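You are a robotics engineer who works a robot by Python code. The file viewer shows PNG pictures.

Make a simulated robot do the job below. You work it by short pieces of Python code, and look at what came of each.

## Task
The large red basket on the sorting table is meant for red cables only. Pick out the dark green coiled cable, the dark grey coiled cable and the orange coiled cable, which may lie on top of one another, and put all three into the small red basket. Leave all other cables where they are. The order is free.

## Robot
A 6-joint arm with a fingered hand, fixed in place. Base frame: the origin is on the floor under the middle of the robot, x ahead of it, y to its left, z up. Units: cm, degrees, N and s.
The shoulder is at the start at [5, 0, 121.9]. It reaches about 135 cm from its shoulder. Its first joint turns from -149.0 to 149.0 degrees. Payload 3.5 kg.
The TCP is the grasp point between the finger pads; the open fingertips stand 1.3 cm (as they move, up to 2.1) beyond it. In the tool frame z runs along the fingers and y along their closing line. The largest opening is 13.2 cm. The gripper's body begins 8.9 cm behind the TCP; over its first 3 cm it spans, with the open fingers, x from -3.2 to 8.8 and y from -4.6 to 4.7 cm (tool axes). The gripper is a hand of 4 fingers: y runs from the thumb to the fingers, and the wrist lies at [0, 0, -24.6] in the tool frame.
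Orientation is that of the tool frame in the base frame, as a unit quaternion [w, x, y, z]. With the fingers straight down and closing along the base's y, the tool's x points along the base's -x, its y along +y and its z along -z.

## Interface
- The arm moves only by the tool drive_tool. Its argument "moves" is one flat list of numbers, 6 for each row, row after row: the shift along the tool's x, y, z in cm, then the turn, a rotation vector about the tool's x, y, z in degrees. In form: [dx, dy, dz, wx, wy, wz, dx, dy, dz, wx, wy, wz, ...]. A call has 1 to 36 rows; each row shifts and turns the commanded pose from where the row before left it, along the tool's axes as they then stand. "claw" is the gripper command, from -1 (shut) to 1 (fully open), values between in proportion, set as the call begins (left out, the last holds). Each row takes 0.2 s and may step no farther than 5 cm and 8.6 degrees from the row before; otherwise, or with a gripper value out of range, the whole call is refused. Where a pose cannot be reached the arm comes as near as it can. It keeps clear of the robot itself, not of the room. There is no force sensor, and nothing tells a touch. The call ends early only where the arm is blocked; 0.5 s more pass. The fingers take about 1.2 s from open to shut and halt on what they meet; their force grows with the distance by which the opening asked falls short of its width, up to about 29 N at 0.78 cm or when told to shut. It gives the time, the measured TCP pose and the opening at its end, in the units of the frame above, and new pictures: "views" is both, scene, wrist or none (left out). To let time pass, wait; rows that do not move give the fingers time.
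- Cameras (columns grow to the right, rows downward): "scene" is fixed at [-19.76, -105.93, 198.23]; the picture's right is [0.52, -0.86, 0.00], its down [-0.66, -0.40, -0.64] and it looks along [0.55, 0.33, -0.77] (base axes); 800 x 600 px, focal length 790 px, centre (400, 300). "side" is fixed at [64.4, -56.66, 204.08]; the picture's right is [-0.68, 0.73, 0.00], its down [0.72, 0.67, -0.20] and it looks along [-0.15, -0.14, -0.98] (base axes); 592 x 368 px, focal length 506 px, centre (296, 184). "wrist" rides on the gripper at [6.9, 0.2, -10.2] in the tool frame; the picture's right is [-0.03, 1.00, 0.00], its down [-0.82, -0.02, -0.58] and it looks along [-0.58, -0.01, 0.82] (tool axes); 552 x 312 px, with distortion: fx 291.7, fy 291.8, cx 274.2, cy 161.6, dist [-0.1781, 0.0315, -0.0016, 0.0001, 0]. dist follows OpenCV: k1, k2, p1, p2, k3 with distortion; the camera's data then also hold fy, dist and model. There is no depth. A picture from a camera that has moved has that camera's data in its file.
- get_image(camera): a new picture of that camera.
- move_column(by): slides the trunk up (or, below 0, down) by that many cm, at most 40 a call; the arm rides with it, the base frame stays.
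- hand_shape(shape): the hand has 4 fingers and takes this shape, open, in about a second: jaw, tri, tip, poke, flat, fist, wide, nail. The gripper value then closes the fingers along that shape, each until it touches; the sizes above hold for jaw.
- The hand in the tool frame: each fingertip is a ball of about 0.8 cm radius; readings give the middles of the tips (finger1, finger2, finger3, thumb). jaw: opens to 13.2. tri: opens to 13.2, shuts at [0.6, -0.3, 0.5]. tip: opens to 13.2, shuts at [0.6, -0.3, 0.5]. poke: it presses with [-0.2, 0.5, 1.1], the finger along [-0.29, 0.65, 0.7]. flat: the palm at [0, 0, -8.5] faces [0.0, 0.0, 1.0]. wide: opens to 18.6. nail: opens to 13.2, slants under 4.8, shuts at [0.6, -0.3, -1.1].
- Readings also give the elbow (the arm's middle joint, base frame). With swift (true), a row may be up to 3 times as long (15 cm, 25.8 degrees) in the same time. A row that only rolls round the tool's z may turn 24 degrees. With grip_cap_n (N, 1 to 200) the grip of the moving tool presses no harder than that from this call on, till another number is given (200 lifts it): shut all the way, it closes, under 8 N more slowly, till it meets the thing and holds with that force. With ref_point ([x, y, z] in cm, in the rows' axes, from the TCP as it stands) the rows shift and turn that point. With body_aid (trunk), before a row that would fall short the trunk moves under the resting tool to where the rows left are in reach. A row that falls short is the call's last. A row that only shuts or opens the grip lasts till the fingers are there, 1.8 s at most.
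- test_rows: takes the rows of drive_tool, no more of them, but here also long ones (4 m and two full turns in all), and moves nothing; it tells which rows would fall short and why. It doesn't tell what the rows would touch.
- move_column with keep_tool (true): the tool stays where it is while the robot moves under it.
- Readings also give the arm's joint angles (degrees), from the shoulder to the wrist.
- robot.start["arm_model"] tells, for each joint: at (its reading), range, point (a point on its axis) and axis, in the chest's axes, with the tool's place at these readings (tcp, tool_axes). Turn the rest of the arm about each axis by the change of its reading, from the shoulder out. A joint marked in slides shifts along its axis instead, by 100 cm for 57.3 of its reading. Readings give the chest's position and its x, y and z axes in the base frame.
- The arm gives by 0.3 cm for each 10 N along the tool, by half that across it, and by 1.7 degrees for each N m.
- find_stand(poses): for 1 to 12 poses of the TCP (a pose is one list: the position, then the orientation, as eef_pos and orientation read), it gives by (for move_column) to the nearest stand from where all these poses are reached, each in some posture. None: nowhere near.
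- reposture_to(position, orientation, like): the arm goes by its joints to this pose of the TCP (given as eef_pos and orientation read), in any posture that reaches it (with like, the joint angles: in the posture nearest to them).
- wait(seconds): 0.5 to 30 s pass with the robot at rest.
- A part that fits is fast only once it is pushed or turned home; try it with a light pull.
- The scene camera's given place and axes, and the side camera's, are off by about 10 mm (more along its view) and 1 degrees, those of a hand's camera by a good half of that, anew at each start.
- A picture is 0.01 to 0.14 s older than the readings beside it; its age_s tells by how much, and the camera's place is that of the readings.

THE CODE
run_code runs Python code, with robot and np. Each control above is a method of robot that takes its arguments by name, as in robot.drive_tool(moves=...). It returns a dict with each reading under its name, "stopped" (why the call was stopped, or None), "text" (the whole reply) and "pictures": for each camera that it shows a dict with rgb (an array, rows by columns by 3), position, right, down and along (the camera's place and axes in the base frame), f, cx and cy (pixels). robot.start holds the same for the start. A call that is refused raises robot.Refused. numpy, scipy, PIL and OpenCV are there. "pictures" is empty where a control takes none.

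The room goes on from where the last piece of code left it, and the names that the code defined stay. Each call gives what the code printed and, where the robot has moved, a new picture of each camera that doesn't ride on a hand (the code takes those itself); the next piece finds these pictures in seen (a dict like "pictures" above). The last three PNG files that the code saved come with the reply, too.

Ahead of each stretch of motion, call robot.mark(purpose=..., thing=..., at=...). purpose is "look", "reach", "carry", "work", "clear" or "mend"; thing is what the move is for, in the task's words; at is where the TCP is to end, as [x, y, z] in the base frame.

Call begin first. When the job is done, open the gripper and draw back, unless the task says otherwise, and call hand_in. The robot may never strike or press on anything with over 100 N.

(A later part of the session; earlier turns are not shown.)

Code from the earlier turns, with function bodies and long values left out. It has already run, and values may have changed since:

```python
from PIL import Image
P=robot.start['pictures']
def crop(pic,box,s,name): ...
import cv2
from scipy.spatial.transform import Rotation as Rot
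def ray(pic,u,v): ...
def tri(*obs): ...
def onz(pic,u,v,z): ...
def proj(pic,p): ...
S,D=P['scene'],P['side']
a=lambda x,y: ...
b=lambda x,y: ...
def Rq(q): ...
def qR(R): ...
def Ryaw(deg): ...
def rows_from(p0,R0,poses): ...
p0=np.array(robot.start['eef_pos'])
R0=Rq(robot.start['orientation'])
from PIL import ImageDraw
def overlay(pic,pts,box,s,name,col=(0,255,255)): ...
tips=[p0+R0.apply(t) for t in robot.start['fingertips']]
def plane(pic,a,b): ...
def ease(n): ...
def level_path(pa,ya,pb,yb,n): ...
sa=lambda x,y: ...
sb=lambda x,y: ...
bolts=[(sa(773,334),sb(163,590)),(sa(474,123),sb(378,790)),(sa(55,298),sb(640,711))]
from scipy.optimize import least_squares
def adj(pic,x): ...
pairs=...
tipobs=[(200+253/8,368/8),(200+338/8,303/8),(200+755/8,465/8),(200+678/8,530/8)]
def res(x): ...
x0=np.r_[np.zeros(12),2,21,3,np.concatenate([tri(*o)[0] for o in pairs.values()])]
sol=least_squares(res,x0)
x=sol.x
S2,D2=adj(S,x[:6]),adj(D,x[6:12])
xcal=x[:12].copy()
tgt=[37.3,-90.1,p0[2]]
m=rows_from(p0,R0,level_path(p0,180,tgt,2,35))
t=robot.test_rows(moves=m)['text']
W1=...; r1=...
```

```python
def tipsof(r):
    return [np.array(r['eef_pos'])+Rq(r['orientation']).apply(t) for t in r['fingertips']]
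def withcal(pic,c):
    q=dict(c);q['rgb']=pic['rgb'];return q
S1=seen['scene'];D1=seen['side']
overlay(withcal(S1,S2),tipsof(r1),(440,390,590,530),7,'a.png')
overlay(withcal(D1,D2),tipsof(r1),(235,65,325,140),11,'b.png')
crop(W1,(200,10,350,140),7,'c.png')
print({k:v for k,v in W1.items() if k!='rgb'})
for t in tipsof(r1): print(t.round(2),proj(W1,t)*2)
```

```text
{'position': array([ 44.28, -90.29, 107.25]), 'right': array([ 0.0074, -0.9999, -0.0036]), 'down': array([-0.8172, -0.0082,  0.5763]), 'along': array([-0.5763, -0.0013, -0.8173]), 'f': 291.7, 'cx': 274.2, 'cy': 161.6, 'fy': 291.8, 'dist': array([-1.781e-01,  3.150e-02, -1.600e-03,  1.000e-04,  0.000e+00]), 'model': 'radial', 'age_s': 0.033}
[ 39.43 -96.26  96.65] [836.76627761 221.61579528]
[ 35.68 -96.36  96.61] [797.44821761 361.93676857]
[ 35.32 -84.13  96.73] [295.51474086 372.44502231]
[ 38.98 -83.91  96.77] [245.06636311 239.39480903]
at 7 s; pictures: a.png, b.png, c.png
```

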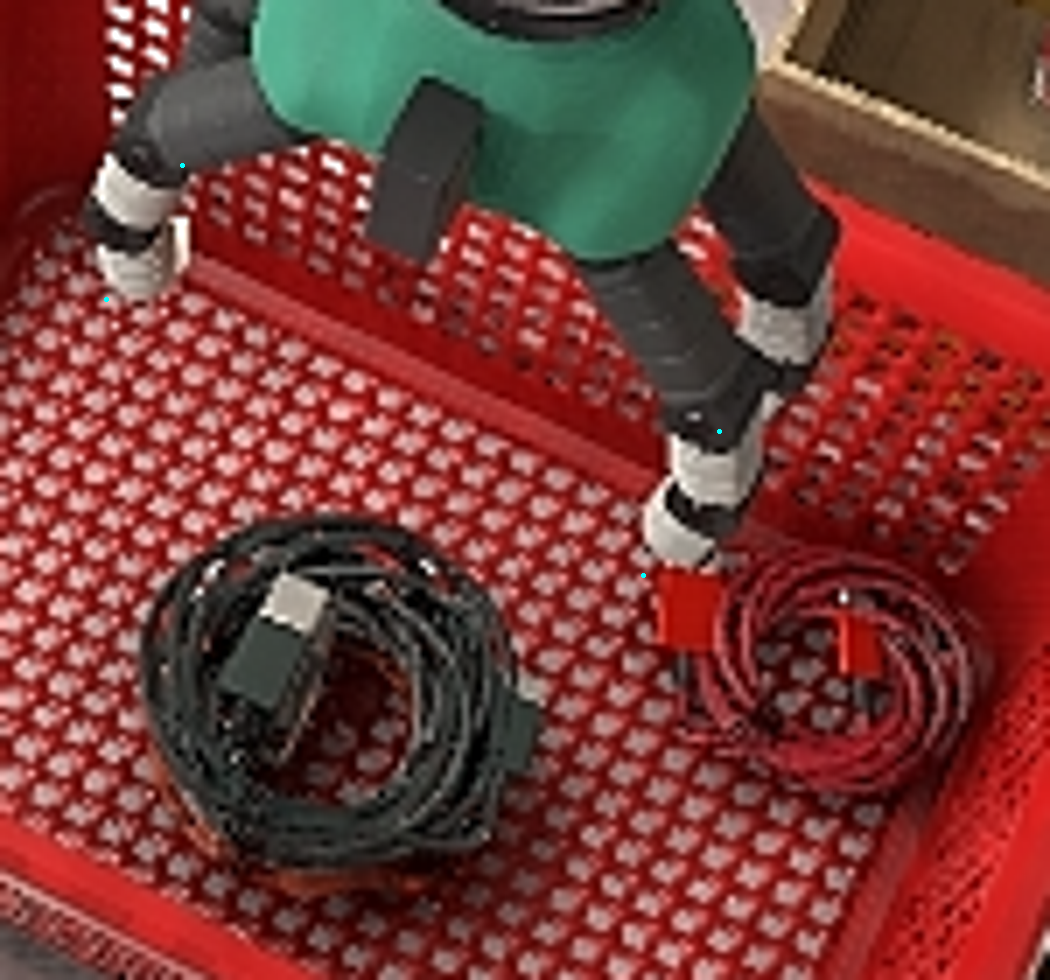

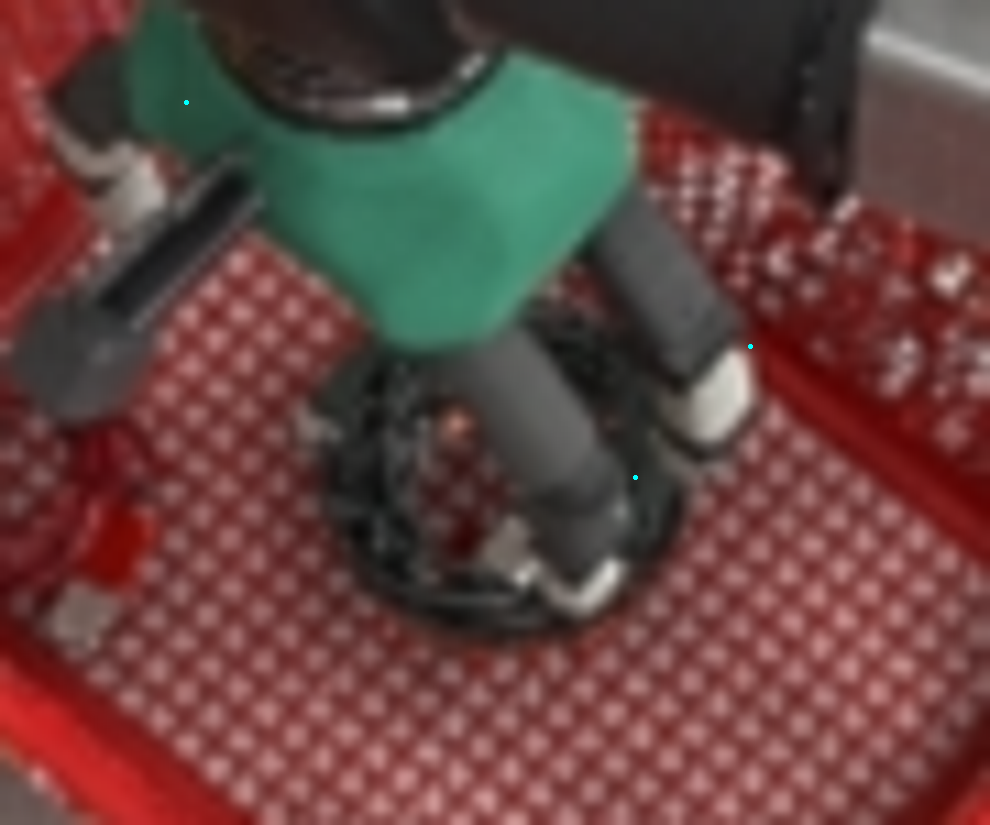

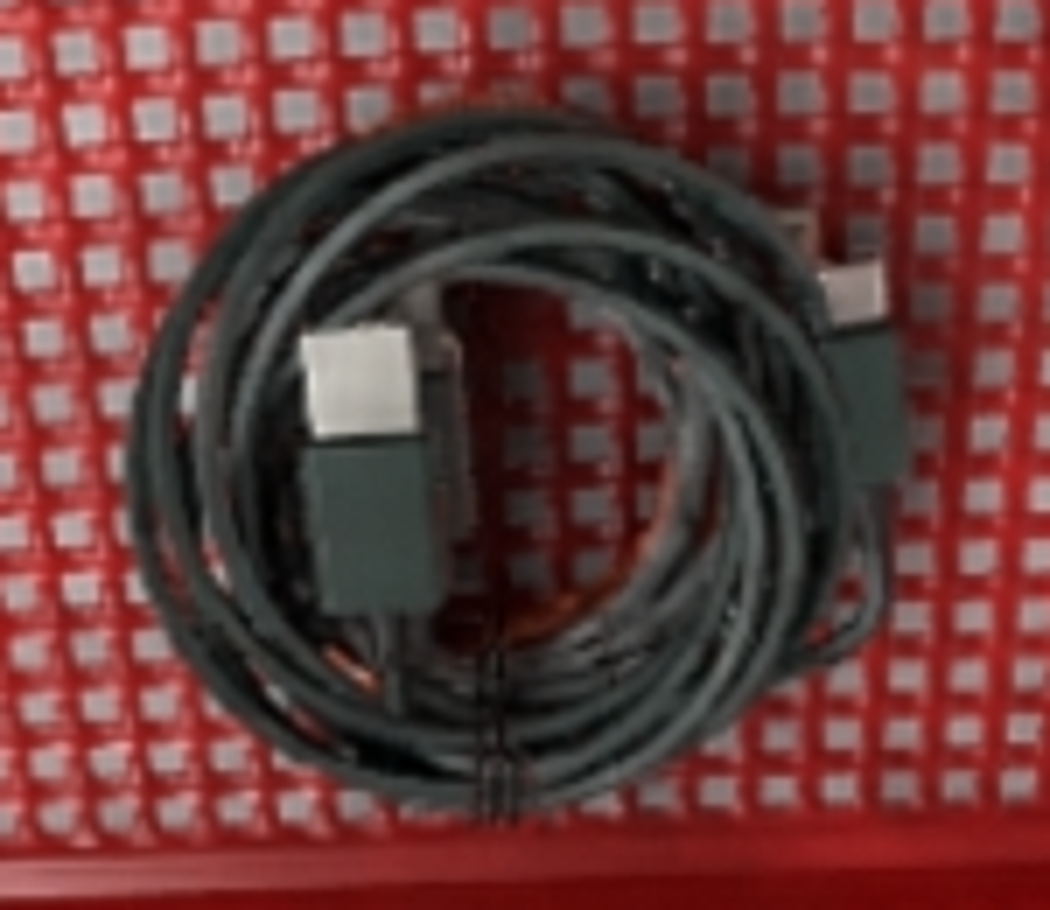

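```python
W0=P['wrist']
def grid(pic,box,s):
    im=Image.fromarray(pic['rgb']).crop(box); im=im.resize((im.width*s,im.height*s),Image.BICUBIC); return im
def sheet(items,name,cols=2):
    w=max(i.width for i in items);h=max(i.height for i in items)
    im=Image.new('RGB',(w*cols,h*((len(items)+cols-1)//cols)))
    for k,i in enumerate(items): im.paste(i,((k%cols)*w,(k//cols)*h))
    im.save(name)
B1=[(70,70,150,150),(405,60,485,140),(95,150,175,230),(385,140,465,220)]
sheet([grid(W1,bx,6) for bx in B1],'a.png')
B0=[(40,70,120,150),(430,60,510,140),(70,150,150,230),(405,140,485,220)]
sheet([grid(W0,bx,6) for bx in B0],'b.png')
for t in tips: print(proj(W0,t))
```

```text
[451.59324157 112.05562255]
[428.86144411 177.19903148]
[131.34708166 182.51354362]
[108.17692133 118.28021442]
at 7 s; pictures: a.png, b.png
```

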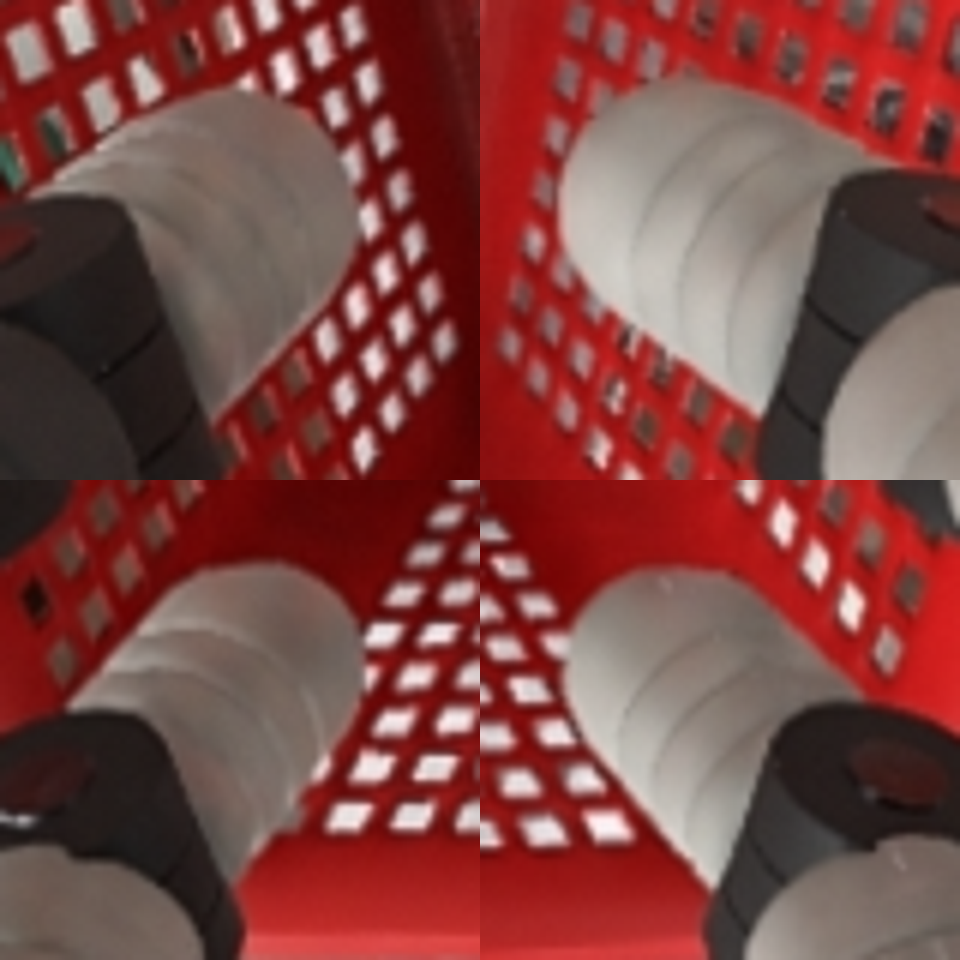

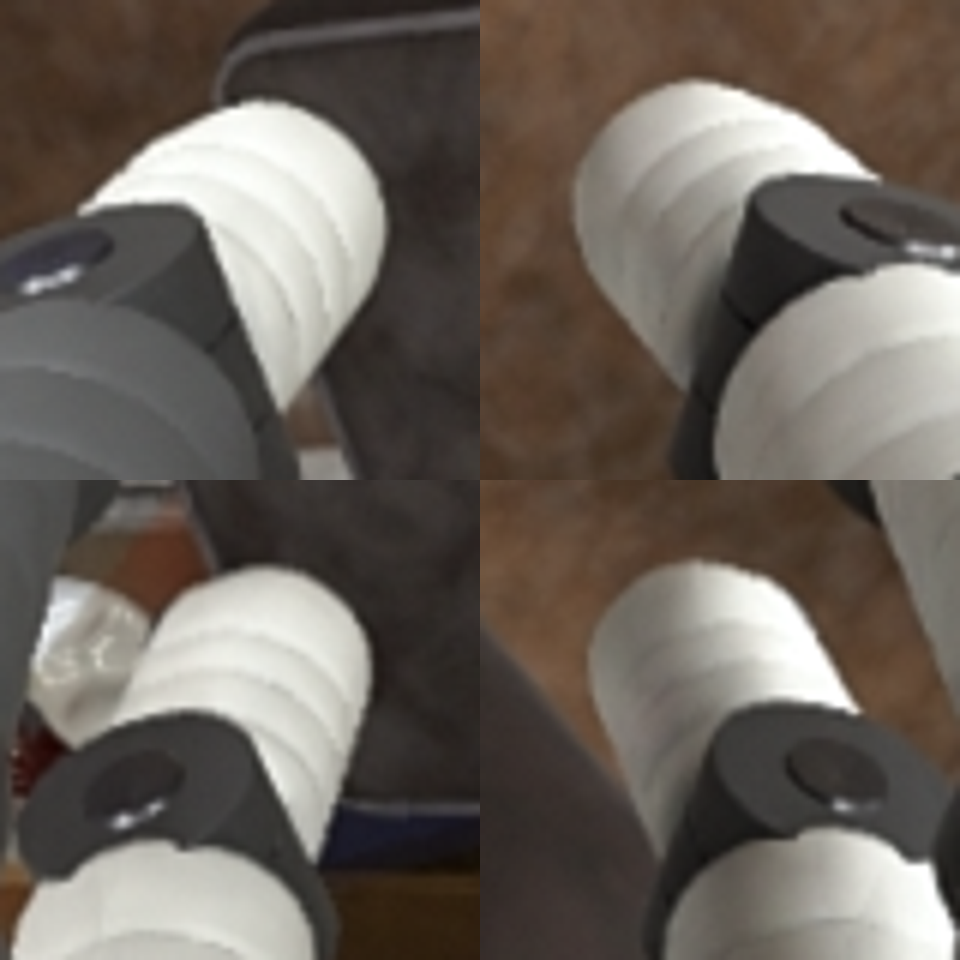

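```python
def wadj(pic,r,x):
    Rt=Rq(r['orientation'])
    return adj(pic,np.r_[Rt.apply(x[:3]),Rt.apply(x[3:6])])
r0=robot.start
wobs=[(W1,r1,[(438.2,92.3),(416,170.8),(138.3,180),(109.2,104.5)]),(W0,r0,[(465.3,92.8),(439.5,169.8),(114.7,180.7),(84,106.2)])]
def resw(x):
    r=list(x[:3]/0.6)+list(x[3:6]/0.5)
    for pic,rr,ob in wobs:
        c=wadj(pic,rr,x)
        for t,o in zip(tipsof(rr),ob): r+=list((proj(c,t)-o)/1.5)
    return np.array(r)
s=least_squares(resw,np.zeros(6));print(s.cost,s.x.round(2),(s.fun[6:]*1.5).round(1));xw=s.x
Wc=wadj(W1,r1,xw)
wc=lambda x,y:(200+x/7-.5,10+y/7-.5)
print('gm',tri((Wc,*wc(360,380)),(S2,*pairs['gm'][0][1:])),tri((Wc,*wc(360,380)),(D2,*pairs['gm'][1][1:])))
print('gp',tri((Wc,*wc(375,525)),(S2,*pairs['gp'][0][1:])),tri((Wc,*wc(375,525)),(D2,*pairs['gp'][1][1:])))
for z in (80,81,82,83):
    print(z,[onz(Wc,*wc(*p),z)[:2] for p in [(128,470),(850,500),(500,110),(500,805),(905,420),(360,380)]])
```

```text
39.658767203407685 [-1.12 -0.23  0.87 -1.07  0.06  0.17] [-3.7  0.2 -4.4  1.1 -3.2  1.6 -4.2  1.4  4.3  1.6  4.2 -2.3  2.4 -2.8
  5.5 -1. ]
gm (array([ 37.06, -88.84,  85.4 ]), [0.09, 0.09]) (array([ 37.79, -88.4 ,  83.81]), [1.18, 1.18])
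gp (array([ 35.4 , -88.95,  85.19]), [0.11, 0.11]) (array([ 36.38, -88.42,  84.88]), [1.12, 1.12])
80 [array([ 34.31, -85.27]), array([ 33.86, -94.93]), array([ 38.88, -90.22]), array([ 29.22, -90.21]), array([ 34.98, -95.57]), array([ 35.48, -88.4 ])]
81 [array([ 34.64, -85.45]), array([ 34.21, -94.74]), array([ 39.05, -90.22]), array([ 29.75, -90.21]), array([ 35.29, -95.36]), array([ 35.77, -88.47])]
82 [array([ 34.98, -85.63]), array([ 34.57, -94.56]), array([ 39.21, -90.21]), array([ 30.28, -90.21]), array([ 35.6 , -95.16]), array([ 36.06, -88.53])]
83 [array([ 35.31, -85.82]), array([ 34.92, -94.38]), array([ 39.37, -90.21]), array([ 30.81, -90.2 ]), array([ 35.91, -94.95]), array([ 36.35, -88.6 ])]
at 7 s; pictures: none, as the robot has not moved
```

```python
r2=robot.move_column(by=-8.5);print(r2['text'])
g=robot.get_image(camera='wrist');print(g.keys())
W2=g['pictures']['wrist'];crop(W2,(0,0,552,312),2,'a.png')
print({k:v for k,v in W2.items() if k!='rgb'})
crop(W2,(180,20,380,200),5,'b.png')
```

```text
t: 8.9
eef_pos: [37.45, -90.24, 88.76]
orientation: [-0.002, 1.0, 0.018, -0.001]
width: 10.79
shape: jaw
fingertips: [[1.88, 6.15, 0.57], [-1.87, 6.12, 0.61], [-1.81, -6.11, 0.53], [1.85, -6.21, 0.49]]
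joint angles: [70.3, 0.0, 11.8, 15.7, 0.1, -90.2, 17.7]
elbow: [33.88, -80.74, 113.47]
trunk travel left (down, up): [-79.9, 17.1]
chest position: [-0.0, -0.01, 113.38]
chest axes: [[1.0, 0.0, 0.0], [0.0, 1.0, 0.0], [0.0, 0.0, 1.0]]
dict_keys(['stopped', 'text', 'taken', 'pictures'])
{'position': array([ 44.13, -90.28,  99.1 ]), 'right': array([ 0.0101, -0.9999, -0.0032]), 'down': array([-0.8166, -0.0101,  0.5772]), 'along': array([-0.5772, -0.0031, -0.8167]), 'f': 291.7, 'cx': 274.2, 'cy': 161.6, 'fy': 291.8, 'dist': array([-1.781e-01,  3.150e-02, -1.600e-03,  1.000e-04,  0.000e+00]), 'model': 'radial', 'age_s': 0.016}
at 9 s; pictures: scene, side, a.png, b.png
```

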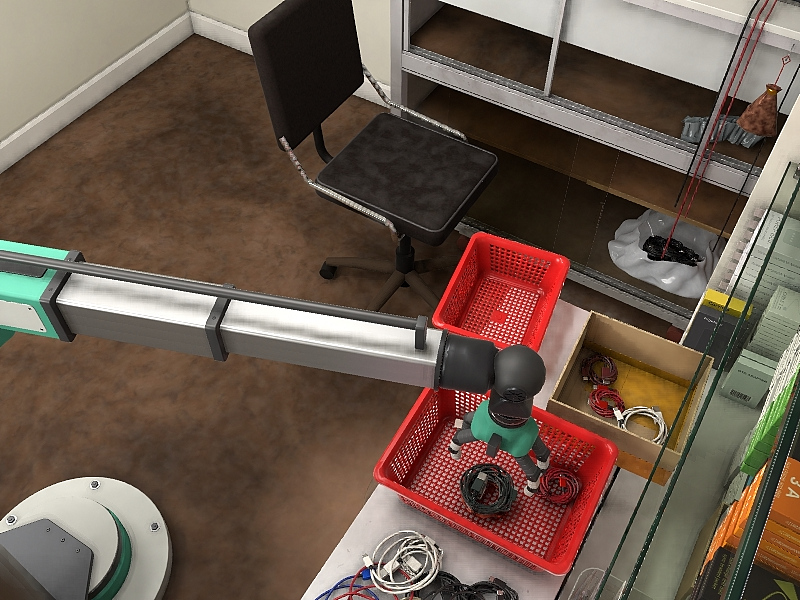

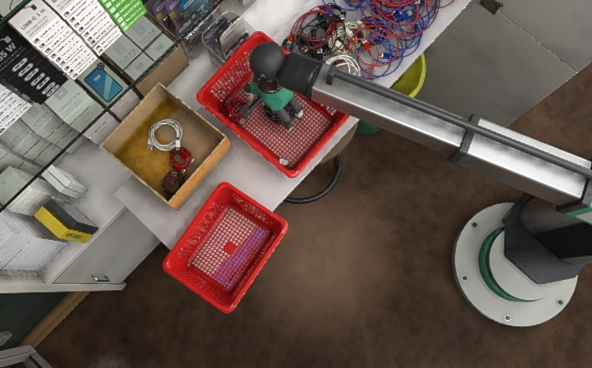

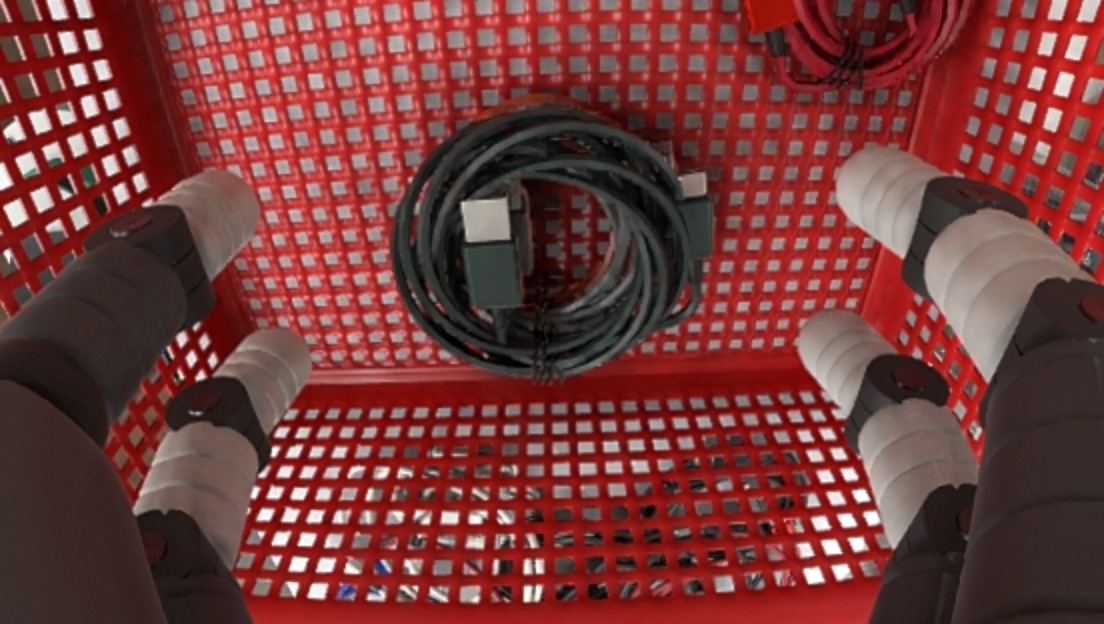

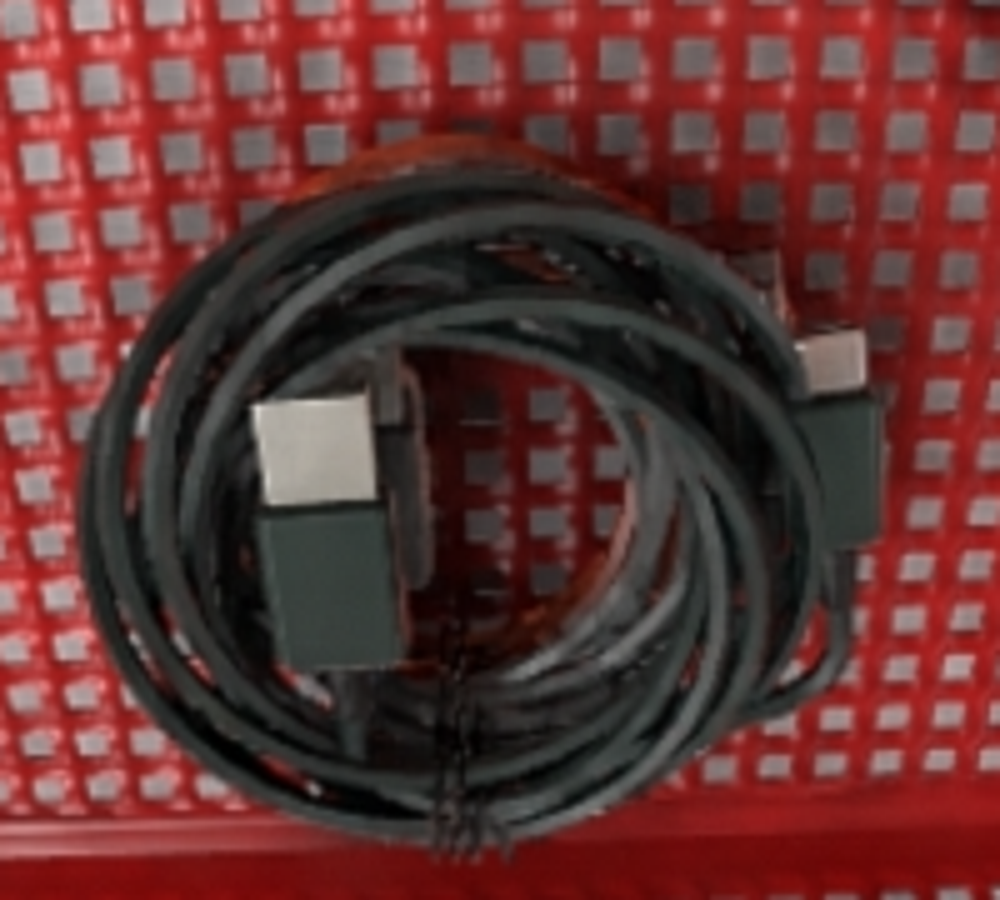

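```python
S_2=seen['scene'];D_2=seen['side']
# hand-eye from the average of the readings
def handeye(pic,r):
    Rt=Rq(r['orientation']);return Rt.inv().apply(pic['position']-np.array(r['eef_pos'])),np.array([Rt.inv().apply(pic[k]) for k in('right','down','along')])
for pic,r in((W0,r0),(W1,r1),(W2,r2)): print(handeye(pic,r)[0].round(2),handeye(pic,r)[1].round(3).tolist())
HE_p=np.array([6.9,0.2,-10.2]);M=np.mean([handeye(p,r)[1] for p,r in((W0,r0),(W1,r1),(W2,r2))],0);U,_,Vt=np.linalg.svd(M);HE_R=U@Vt
def wcam(pic,p,R,x=np.zeros(6)):
    q=dict(pic);q['position']=np.array(p)+R.apply(HE_p+x[:3]);Rx=Rot.from_rotvec(np.radians(x[3:6]))
    for k,v in zip(('right','down','along'),HE_R): q[k]=R.apply(Rx.apply(v))
    return q
pA=np.array([37.33,-90.15,97.25]);pB=pA+[0,0,-8.5];RA=Ryaw(2)
def projN(pic,Pn):
    q=Pn-pic['position'];c=np.stack([q@pic['right'],q@pic['down'],q@pic['along']],-1)
    x,y=c[...,0]/c[...,2],c[...,1]/c[...,2]
    if 'dist' in pic:
        k1,k2,p1,p2,k3=pic['dist'];r2_=x*x+y*y;f=1+k1*r2_+k2*r2_**2
        x,y=x*f+2*p1*x*y+p2*(r2_+2*x*x),y*f+p1*(r2_+2*y*y)+2*p2*x*y
    return pic['cx']+pic['f']*x,pic['cy']+pic.get('fy',pic['f'])*y
def ortho(pic,z,xr,yr,res=0.04):
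    X,Y=np.meshgrid(np.arange(xr[1],xr[0],-res),np.arange(yr[1],yr[0],-res),indexing='ij')
    u,v=projN(pic,np.stack([X,Y,np.full_like(X,z)],-1))
    return cv2.remap(pic['rgb'],u.astype('f4'),v.astype('f4'),cv2.INTER_CUBIC)
for name,xx in(('nominal',np.zeros(6)),('fitted',xw)):
    A,B=wcam(W1,pA,RA,xx),wcam(W2,pB,RA,xx)
    wb=lambda x,y:(180+x/5-.5,20+y/5-.5)
    print(name)
    for n,o1,o2 in[('gm tl',(303,333),(252,405)),('gm tr',(412,325),(367,393)),('gp bl',(323,613),(283,668)),('usbc',(883,262),(864,331)),('usbc b',(903,482),(880,543)),('left',(128,470),(78,530))]:
        print(n,*tri((A,*wc(*o1)),(B,*wb(*o2))))
    for yr in((-85,-80.5),(-99.5,-96)):
        best=[]
        for z in np.arange(77,86,0.1):
            i1=ortho(A,z,(32,38),yr)[...,1].astype(float);i2=ortho(B,z,(32,38),yr)[...,1].astype(float)
            best.append((np.corrcoef(i1.ravel(),i2.ravel())[0,1],z))
        print(yr,np.round(sorted(best)[::-1][:4],2).tolist())
```

```text
[  6.86  -0.04 -10.16] [[-0.025, 1.0, 0.002], [-0.815, -0.019, -0.579], [-0.579, -0.016, 0.815]]
[  6.93   0.31 -10.01] [[-0.027, 1.0, -0.0], [-0.817, -0.022, -0.576], [-0.576, -0.015, 0.817]]
[  6.65   0.24 -10.35] [[-0.026, 1.0, -0.001], [-0.818, -0.022, -0.576], [-0.575, -0.014, 0.818]]
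nominal
gm tl [ 38.   -87.74  84.48] [0.05, 0.05]
gm tr [ 38.05 -88.96  84.28] [0.05, 0.05]
gp bl [ 34.59 -87.85  84.43] [0.07, 0.07]
usbc [ 39.02 -94.1   84.85] [0.04, 0.04]
usbc b [ 36.54 -94.61  84.85] [0.1, 0.1]
left [ 36.26 -85.53  84.06] [0.04, 0.04]
(-85, -80.5) [[0.75, 80.7], [0.75, 80.6], [0.74, 80.5], [0.74, 80.8]]
(-99.5, -96) [[0.86, 81.2], [0.86, 81.3], [0.84, 81.1], [0.83, 81.4]]
fitted
gm tl [ 37.04 -87.92  83.94] [0.02, 0.02]
gm tr [ 37.03 -89.11  83.62] [0.02, 0.02]
gp bl [ 33.6  -87.99  83.69] [0.01, 0.01]
usbc [ 37.76 -94.36  83.55] [0.02, 0.02]
usbc b [ 35.29 -94.82  83.74] [0.03, 0.03]
left [ 35.35 -85.76  83.49] [0.03, 0.03]
(-85, -80.5) [[0.94, 80.2], [0.94, 80.3], [0.93, 80.1], [0.91, 80.4]]
(-99.5, -96) [[0.92, 80.1], [0.91, 80.2], [0.91, 80.0], [0.89, 80.3]]
at 9 s; pictures: none, as the robot has not moved
```

```python
crop(S_2,(435,420,565,530),8,'a.png')
A,B=wcam(W1,pA,RA,xw),wcam(W2,pB,RA,xw)
def gridlines(img,xr,yr,res):
    im=Image.fromarray(img);d=ImageDraw.Draw(im)
    for X in range(int(np.ceil(xr[0])),int(xr[1])+1):
        v=(xr[1]-X)/res;d.line([0,v,12,v],fill='yellow');d.text((14,v-5),str(X),fill='yellow')
    for Y in range(int(np.ceil(yr[0])),int(yr[1])+1):
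        u=(yr[1]-Y)/res;d.line([u,0,u,12],fill='yellow');d.text((u-8,14),str(Y),fill='yellow')
    return im
xr,yr=(29,42),(-97,-83)
sheet([gridlines(ortho(c,z,xr,yr,0.025),xr,yr,0.025) for c,z in((A,83.2),(B,83.2),(A,80.8),(B,80.8))],'b.png')
```

```text
at 9 s; pictures: a.png, b.png
```

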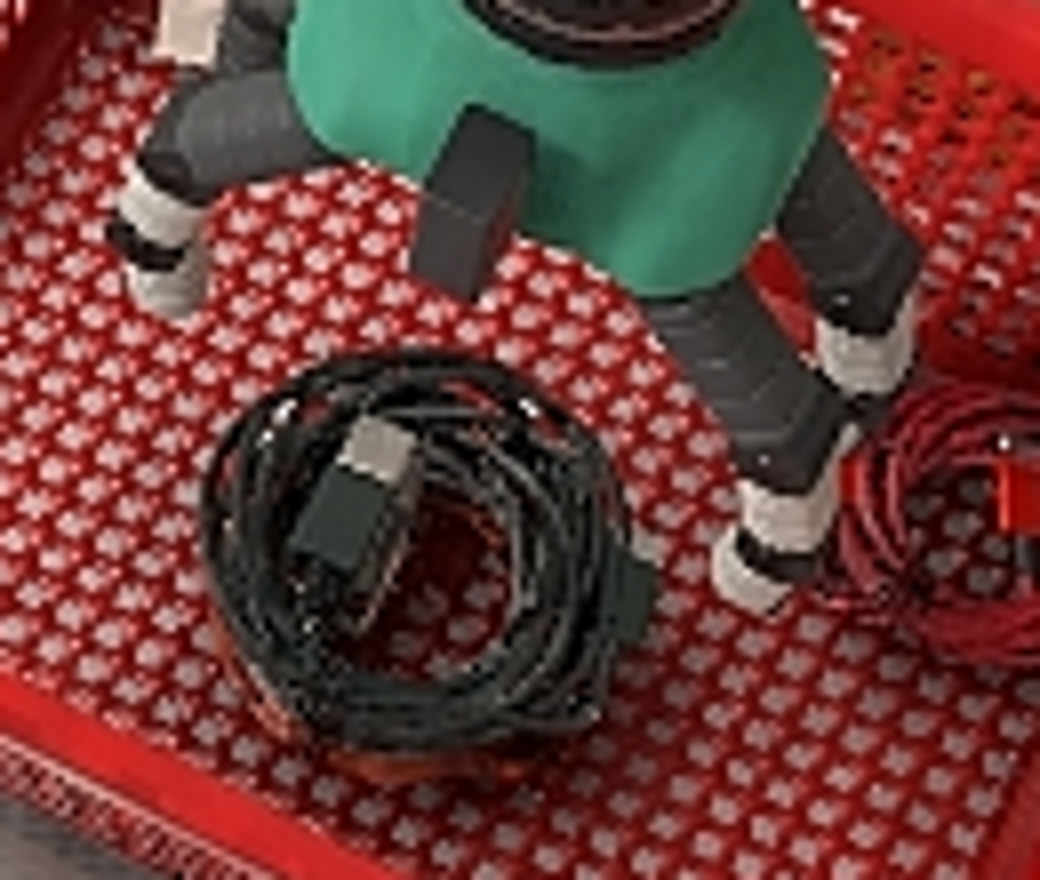

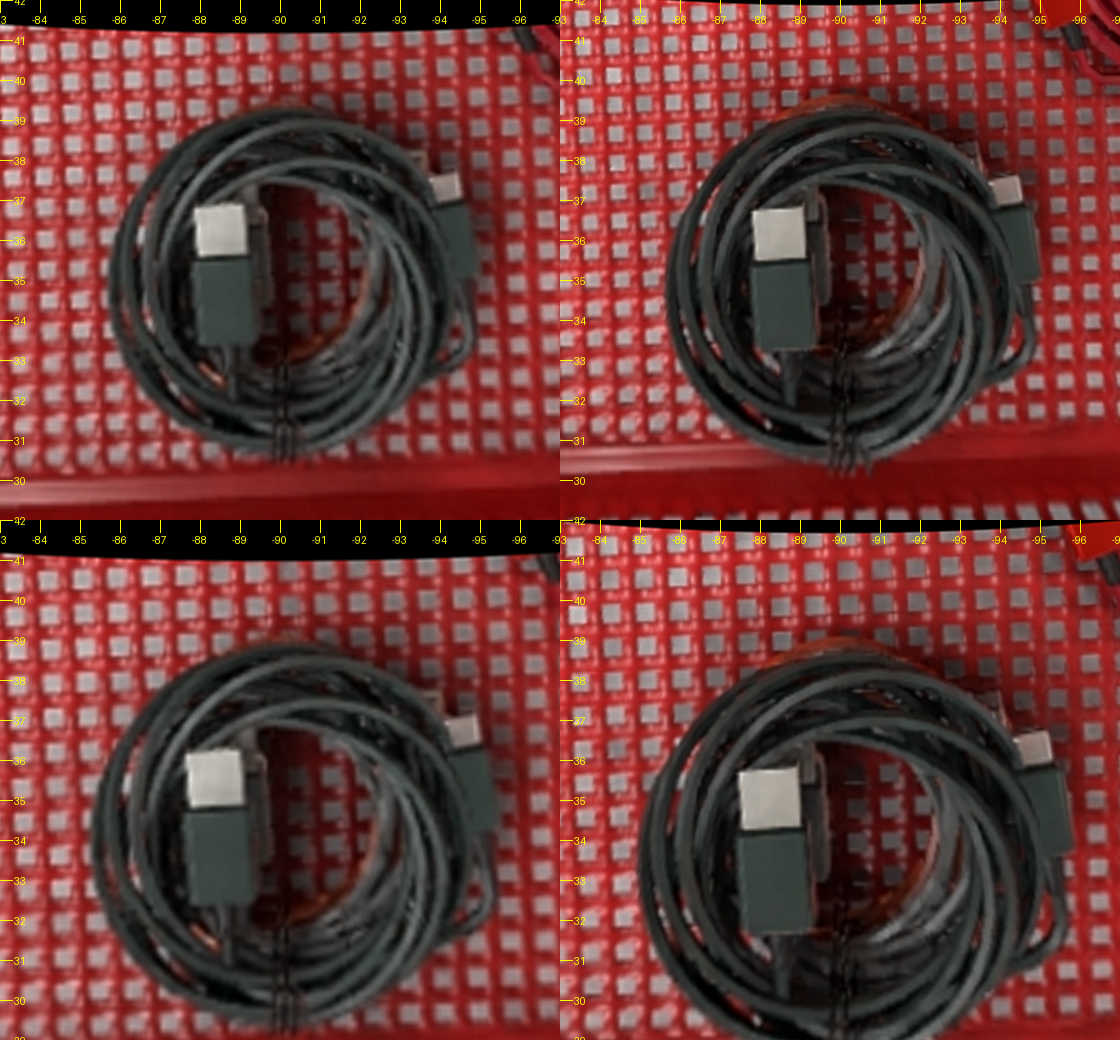

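```python
ft1=np.array(r1['fingertips'])
feat={ # name: wristA, wristB, scene, side
 'gm':(wc(360,380),wb(315,450),(435+378/8,420+447/8),pairs['gm'][1][1:]),
 'gp':(wc(375,525),wb(332,588),(435+338/8,420+520/8),pairs['gp'][1][1:]),
 'uc':(wc(852,293),wb(833,361),None,(245+222/12,75+345/12)),
}
oth=[k for k in pairs if k not in('gm','gp','coil')]
def res2(x):
    Sx,Dx=adj(S,x[:6]),adj(D,x[6:12]);w=x[12:18];off=x[18:20]
    r=list(x[:3]/0.8)+list(x[3:6]/0.7)+list(x[6:9]/0.8)+list(x[9:12]/0.7)+list(w[:3]/0.6)+list(w[3:]/0.6)+list(off/0.3)
    def T(p,R,ft): return [p+R.apply(np.array(t)+[0,np.sign(t[1])*off[0],off[1]]) for t in ft]
    t0=T(p0,R0,r0['fingertips']);tA=T(pA,RA,ft1);tB=T(pB,RA,ft1)
    for t,o in zip(t0,tipobs): r+=list((proj(Sx,t)-o)/0.8)
    for t,o in((tA[2],(440+138/7,390+262/7)),(tA[1],(440+681/7,390+527/7)),(tB[2],(435+170/8,420+279/8)),(tB[1],(435+754/8,420+570/8))): r+=list((proj(Sx,t)-o)/0.7)
    A,B,C=wcam(W1,pA,RA,w),wcam(W2,pB,RA,w),wcam(W0,p0,R0,w)
    for t,o in zip(tA,wobs[0][2]): r+=list((proj(A,t)-o)/1.5)
    for t,o in zip(t0,wobs[1][2]): r+=list((proj(C,t)-o)/1.5)
    cx,rad,z=x[20:23]; r+=[(z-3)/4,(cx-2)/4]
    for ang,(o1,o2) in zip((-30,30,90),bolts):
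        p=[cx+rad*np.cos(np.radians(ang)),rad*np.sin(np.radians(ang)),z]
        r+=list((proj(Sx,p)-o1[1:])/0.8)+list((proj(Dx,p)-o2[1:])/0.8)
    i=23
    for k,ob in feat.items():
        p=x[i:i+3];i+=3
        for c,o in zip((A,B,Sx,Dx),ob):
            if o is not None: r+=list((proj(c,p)-o)/0.6)
    for k in oth:
        o1,o2=pairs[k];p=x[i:i+3];i+=3; ww=0.7 if k in('tag','rm','r2','wp','sc') else 1.8
        r+=list((proj(Sx,p)-o1[1:])/ww)+list((proj(Dx,p)-o2[1:])/ww)
    return np.array(r)
x0=np.r_[xcal,xw,0,0,2,21.5,2.2,36.4,-88.5,83.7,34.7,-88.6,83.7,37.4,-94.1,83.6,np.concatenate([tri(*pairs[k])[0] for k in oth])]
s2=least_squares(res2,x0);x2=s2.x;print(s2.cost);print(x2[:12].round(2));print('wrist',x2[12:18].round(2),'off',x2[18:20].round(2),x2[20:23].round(1))
cov=np.linalg.inv(s2.jac.T@s2.jac);sd=np.sqrt(np.diag(cov))
for j,k in enumerate(list(feat)+oth): print(k,x2[23+3*j:26+3*j].round(2),sd[23+3*j:26+3*j].round(2))
xw2=x2[12:18];S3,D3=adj(S,x2[:6]),adj(D,x2[6:12])
A,B=wcam(W1,pA,RA,xw2),wcam(W2,pB,RA,xw2)
for yr in((-85,-80.5),(-99.5,-96)):
    best=[]
    for z in np.arange(77,86,0.1):
        i1=ortho(A,z,(32,38),yr)[...,1].astype(float);i2=ortho(B,z,(32,38),yr)[...,1].astype(float)
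        best.append((np.corrcoef(i1.ravel(),i2.ravel())[0,1],z))
    print(yr,np.round(sorted(best)[::-1][:3],2).tolist())
print([onz(B,*wb(*p),83.3)[:2] for p in [(78,530),(825,530),(480,168),(460,843),(885,470)]])
# finger hubs in the tool frame
for n,(u,v),X in(('dipR',(968/2,192/2),2.8),('pipR',(1095/2,308/2),2.8),('dipL',(132/2,224/2),2.8),('dipR2',(905/2,378/2),-0.95),('dipL2',(200/2,403/2),-0.9)):
    o,d=ray(B,u,v);o=RA.inv().apply(o-pB);d=RA.inv().apply(d);print(n,(o+d*(X-o[0])/d[0]).round(2))
```

```text
23.912893484755422
[-0.4  -0.74  0.25 -0.72  0.41  0.24 -0.32 -0.54  1.06  0.07 -0.49 -0.15]
wrist [-1.11 -0.2   0.89 -0.76  0.12  0.36] off [ 0.04 -0.03] [ 0.8 21.4  4.8]
gm [ 36.48 -88.44  83.76] [0.06 0.04 0.29]
gp [ 34.73 -88.54  83.68] [0.07 0.04 0.28]
uc [ 37.5  -93.91  83.72] [0.14 0.1  0.45]
c1 [ 47.19 -75.    90.15] [0.34 0.27 0.7 ]
c2 [ 25.31 -75.58  89.59] [0.28 0.26 0.68]
c3 [  48.4  -104.85   89.28] [0.36 0.25 0.71]
c4 [  26.24 -105.6    89.56] [0.29 0.22 0.69]
tag [ 44.6  -80.36  80.76] [0.16 0.12 0.41]
rm [ 43.89 -95.31  81.15] [0.16 0.11 0.41]
r2 [ 43.5  -99.61  81.32] [0.16 0.12 0.42]
wp [  59.49 -102.79   82.22] [0.2  0.13 0.46]
sc [ 69.3  -75.34  80.23] [0.23 0.14 0.48]
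s1 [ 79.64 -64.6   87.98] [0.48 0.32 0.81]
s2 [ 82.25 -82.27  88.22] [0.5  0.28 0.81]
s3 [ 59.28 -85.93  87.63] [0.39 0.26 0.74]
s4 [ 56.33 -68.12  88.36] [0.38 0.29 0.74]
(-85, -80.5) [[0.93, 80.1], [0.92, 80.0], [0.92, 80.2]]
(-99.5, -96) [[0.95, 80.2], [0.95, 80.3], [0.95, 80.1]]
[array([ 35.3 , -85.61]), array([ 35.26, -94.22]), array([ 39.36, -90.21]), array([ 30.6 , -89.99]), array([ 36.04, -94.81])]
dipR [ 2.8   6.11 -2.11]
pipR [ 2.8   5.75 -5.14]
dipL [ 2.8  -6.04 -2.23]
dipR2 [-0.95  6.42 -1.86]
dipL2 [-0.9  -6.5  -1.97]
at 9 s; pictures: none, as the robot has not moved
```

```python
robot.mark(purpose='reach',thing='stack of dark green, dark grey and orange coiled cables',at=[35.05,-90.15,81.7])
cur=np.array([37.3,-90.1,88.75]);curyaw=2
new=np.array([35.05,-90.1,88.75])
m=rows_from(cur,Ryaw(2),[((cur+new)/2,Ryaw(2)),(new,Ryaw(2))])
r=robot.drive_tool(moves=m);print(r['eef_pos'],r['stopped'])
r3=robot.move_column(by=-7.05);print(r3['text'])
cur=new+[0,0,-7.05]
W3=robot.get_image(camera='wrist')['pictures']['wrist'];crop(W3,(0,0,552,312),2,'a.png')
crop(robot.get_image(camera='scene')['pictures']['scene'],(425,420,555,540),8,'b.png')
```

```text
[35.05, -90.16, 88.78] None
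t: 11.2
eef_pos: [35.06, -90.15, 81.57]
orientation: [-0.001, 1.0, 0.018, -0.001]
width: 10.79
shape: jaw
fingertips: [[1.89, 6.19, 0.56], [-1.81, 6.2, 0.56], [-1.74, -6.18, 0.55], [1.85, -6.21, 0.49]]
joint angles: [71.5, 0.0, 11.6, 15.4, 0.1, -90.1, 16.4]
elbow: [32.11, -80.82, 106.02]
trunk travel left (down, up): [-72.8, 24.2]
chest position: [0.05, 0.03, 106.22]
chest axes: [[1.0, 0.0, 0.0], [0.0, 1.0, -0.0002], [0.0, 0.0002, 1.0]]
at 11 s; pictures: scene, side, a.png, b.png
```

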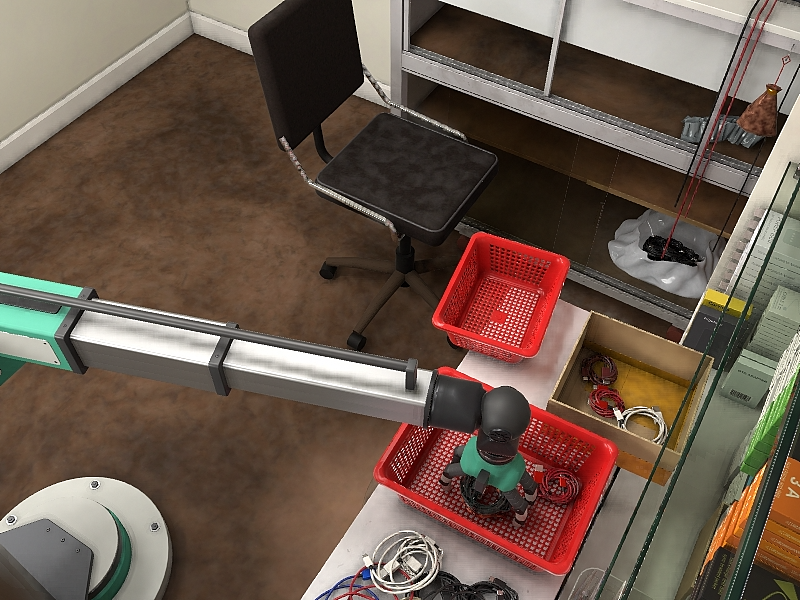

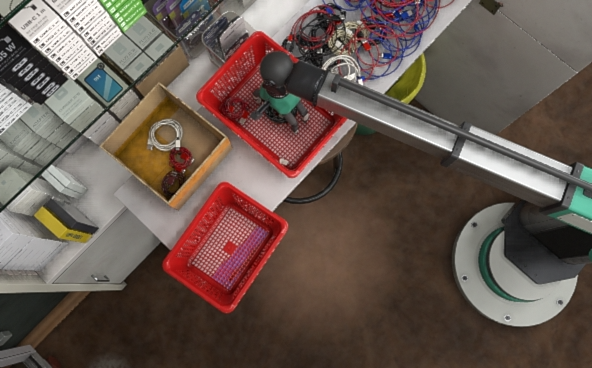

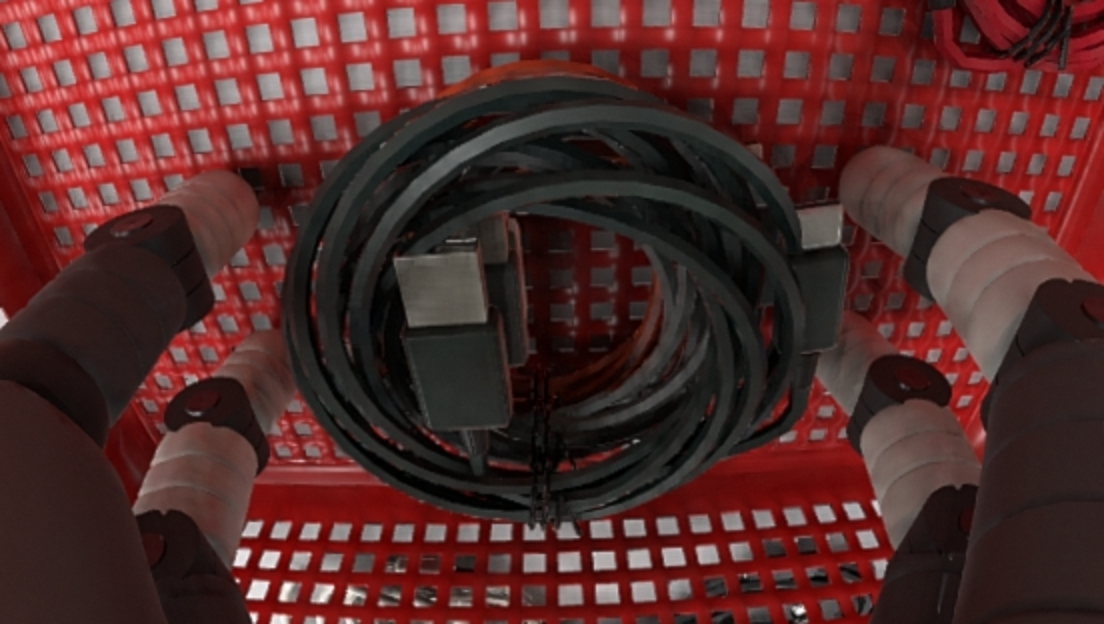

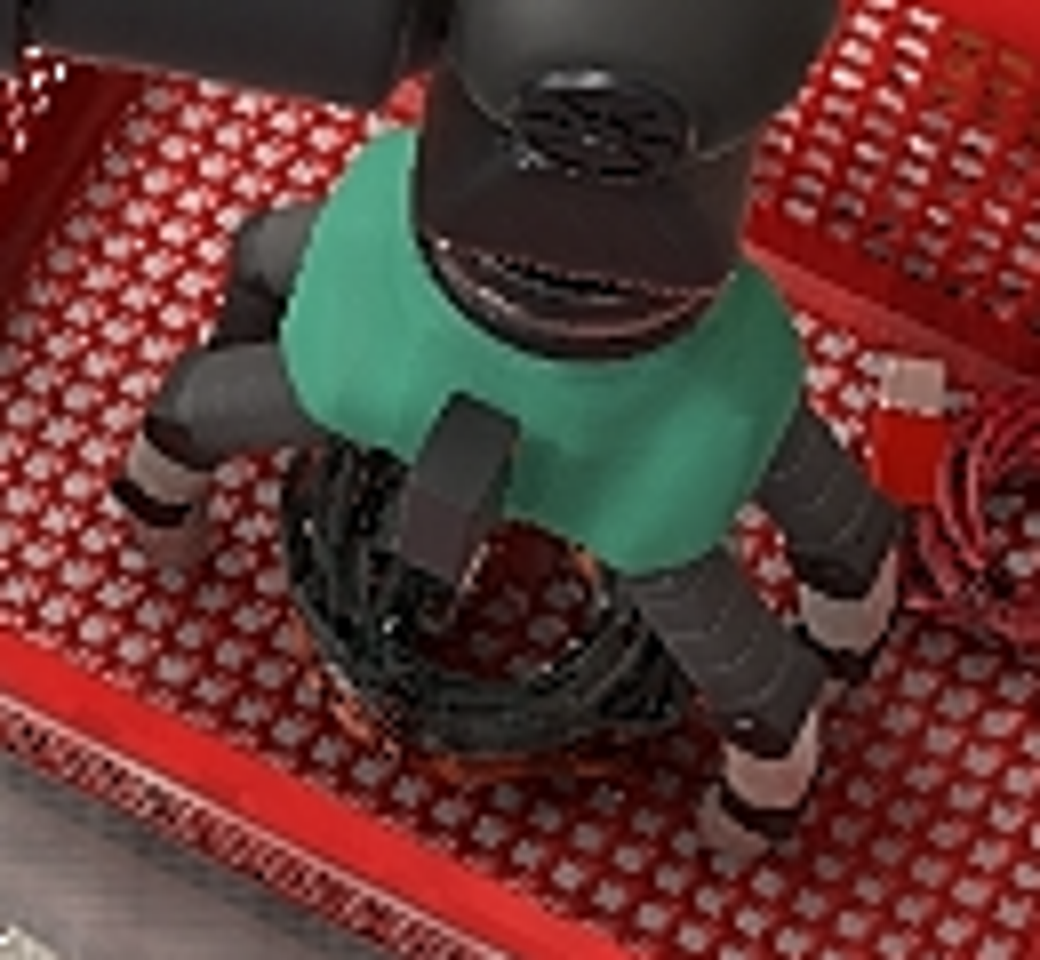

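```python
r4=robot.drive_tool(moves=[0]*6,claw=-1,grip_cap_n=12,views='both');print(r4['text'])
W4=r4['pictures']['wrist'];crop(W4,(0,0,552,312),2,'a.png')
crop(r4['pictures']['scene'],(425,420,555,540),8,'b.png')
```

```text
t: 13.6
eef_pos: [35.05, -90.18, 81.58]
orientation: [0.0, 1.0, 0.019, 0.0]
width: 6.94
shape: jaw
fingertips: [[1.72, 4.67, 0.5], [-1.79, 3.93, 0.53], [-1.85, -4.52, 0.49], [1.79, -4.37, 0.51]]
joint angles: [71.5, 0.0, 11.6, 15.4, 0.0, -90.0, 16.4]
elbow: [32.11, -80.82, 106.02]
joints allow a turn about the tool's z of: [150.0, -180.0]
trunk travel left (down, up): [-72.8, 24.2]
chest position: [0.04, 0.04, 106.23]
chest axes: [[1.0, 0.0, 0.0001], [0.0, 1.0, -0.0002], [-0.0001, 0.0002, 1.0]]
at 14 s; pictures: scene, side, a.png, b.png
```

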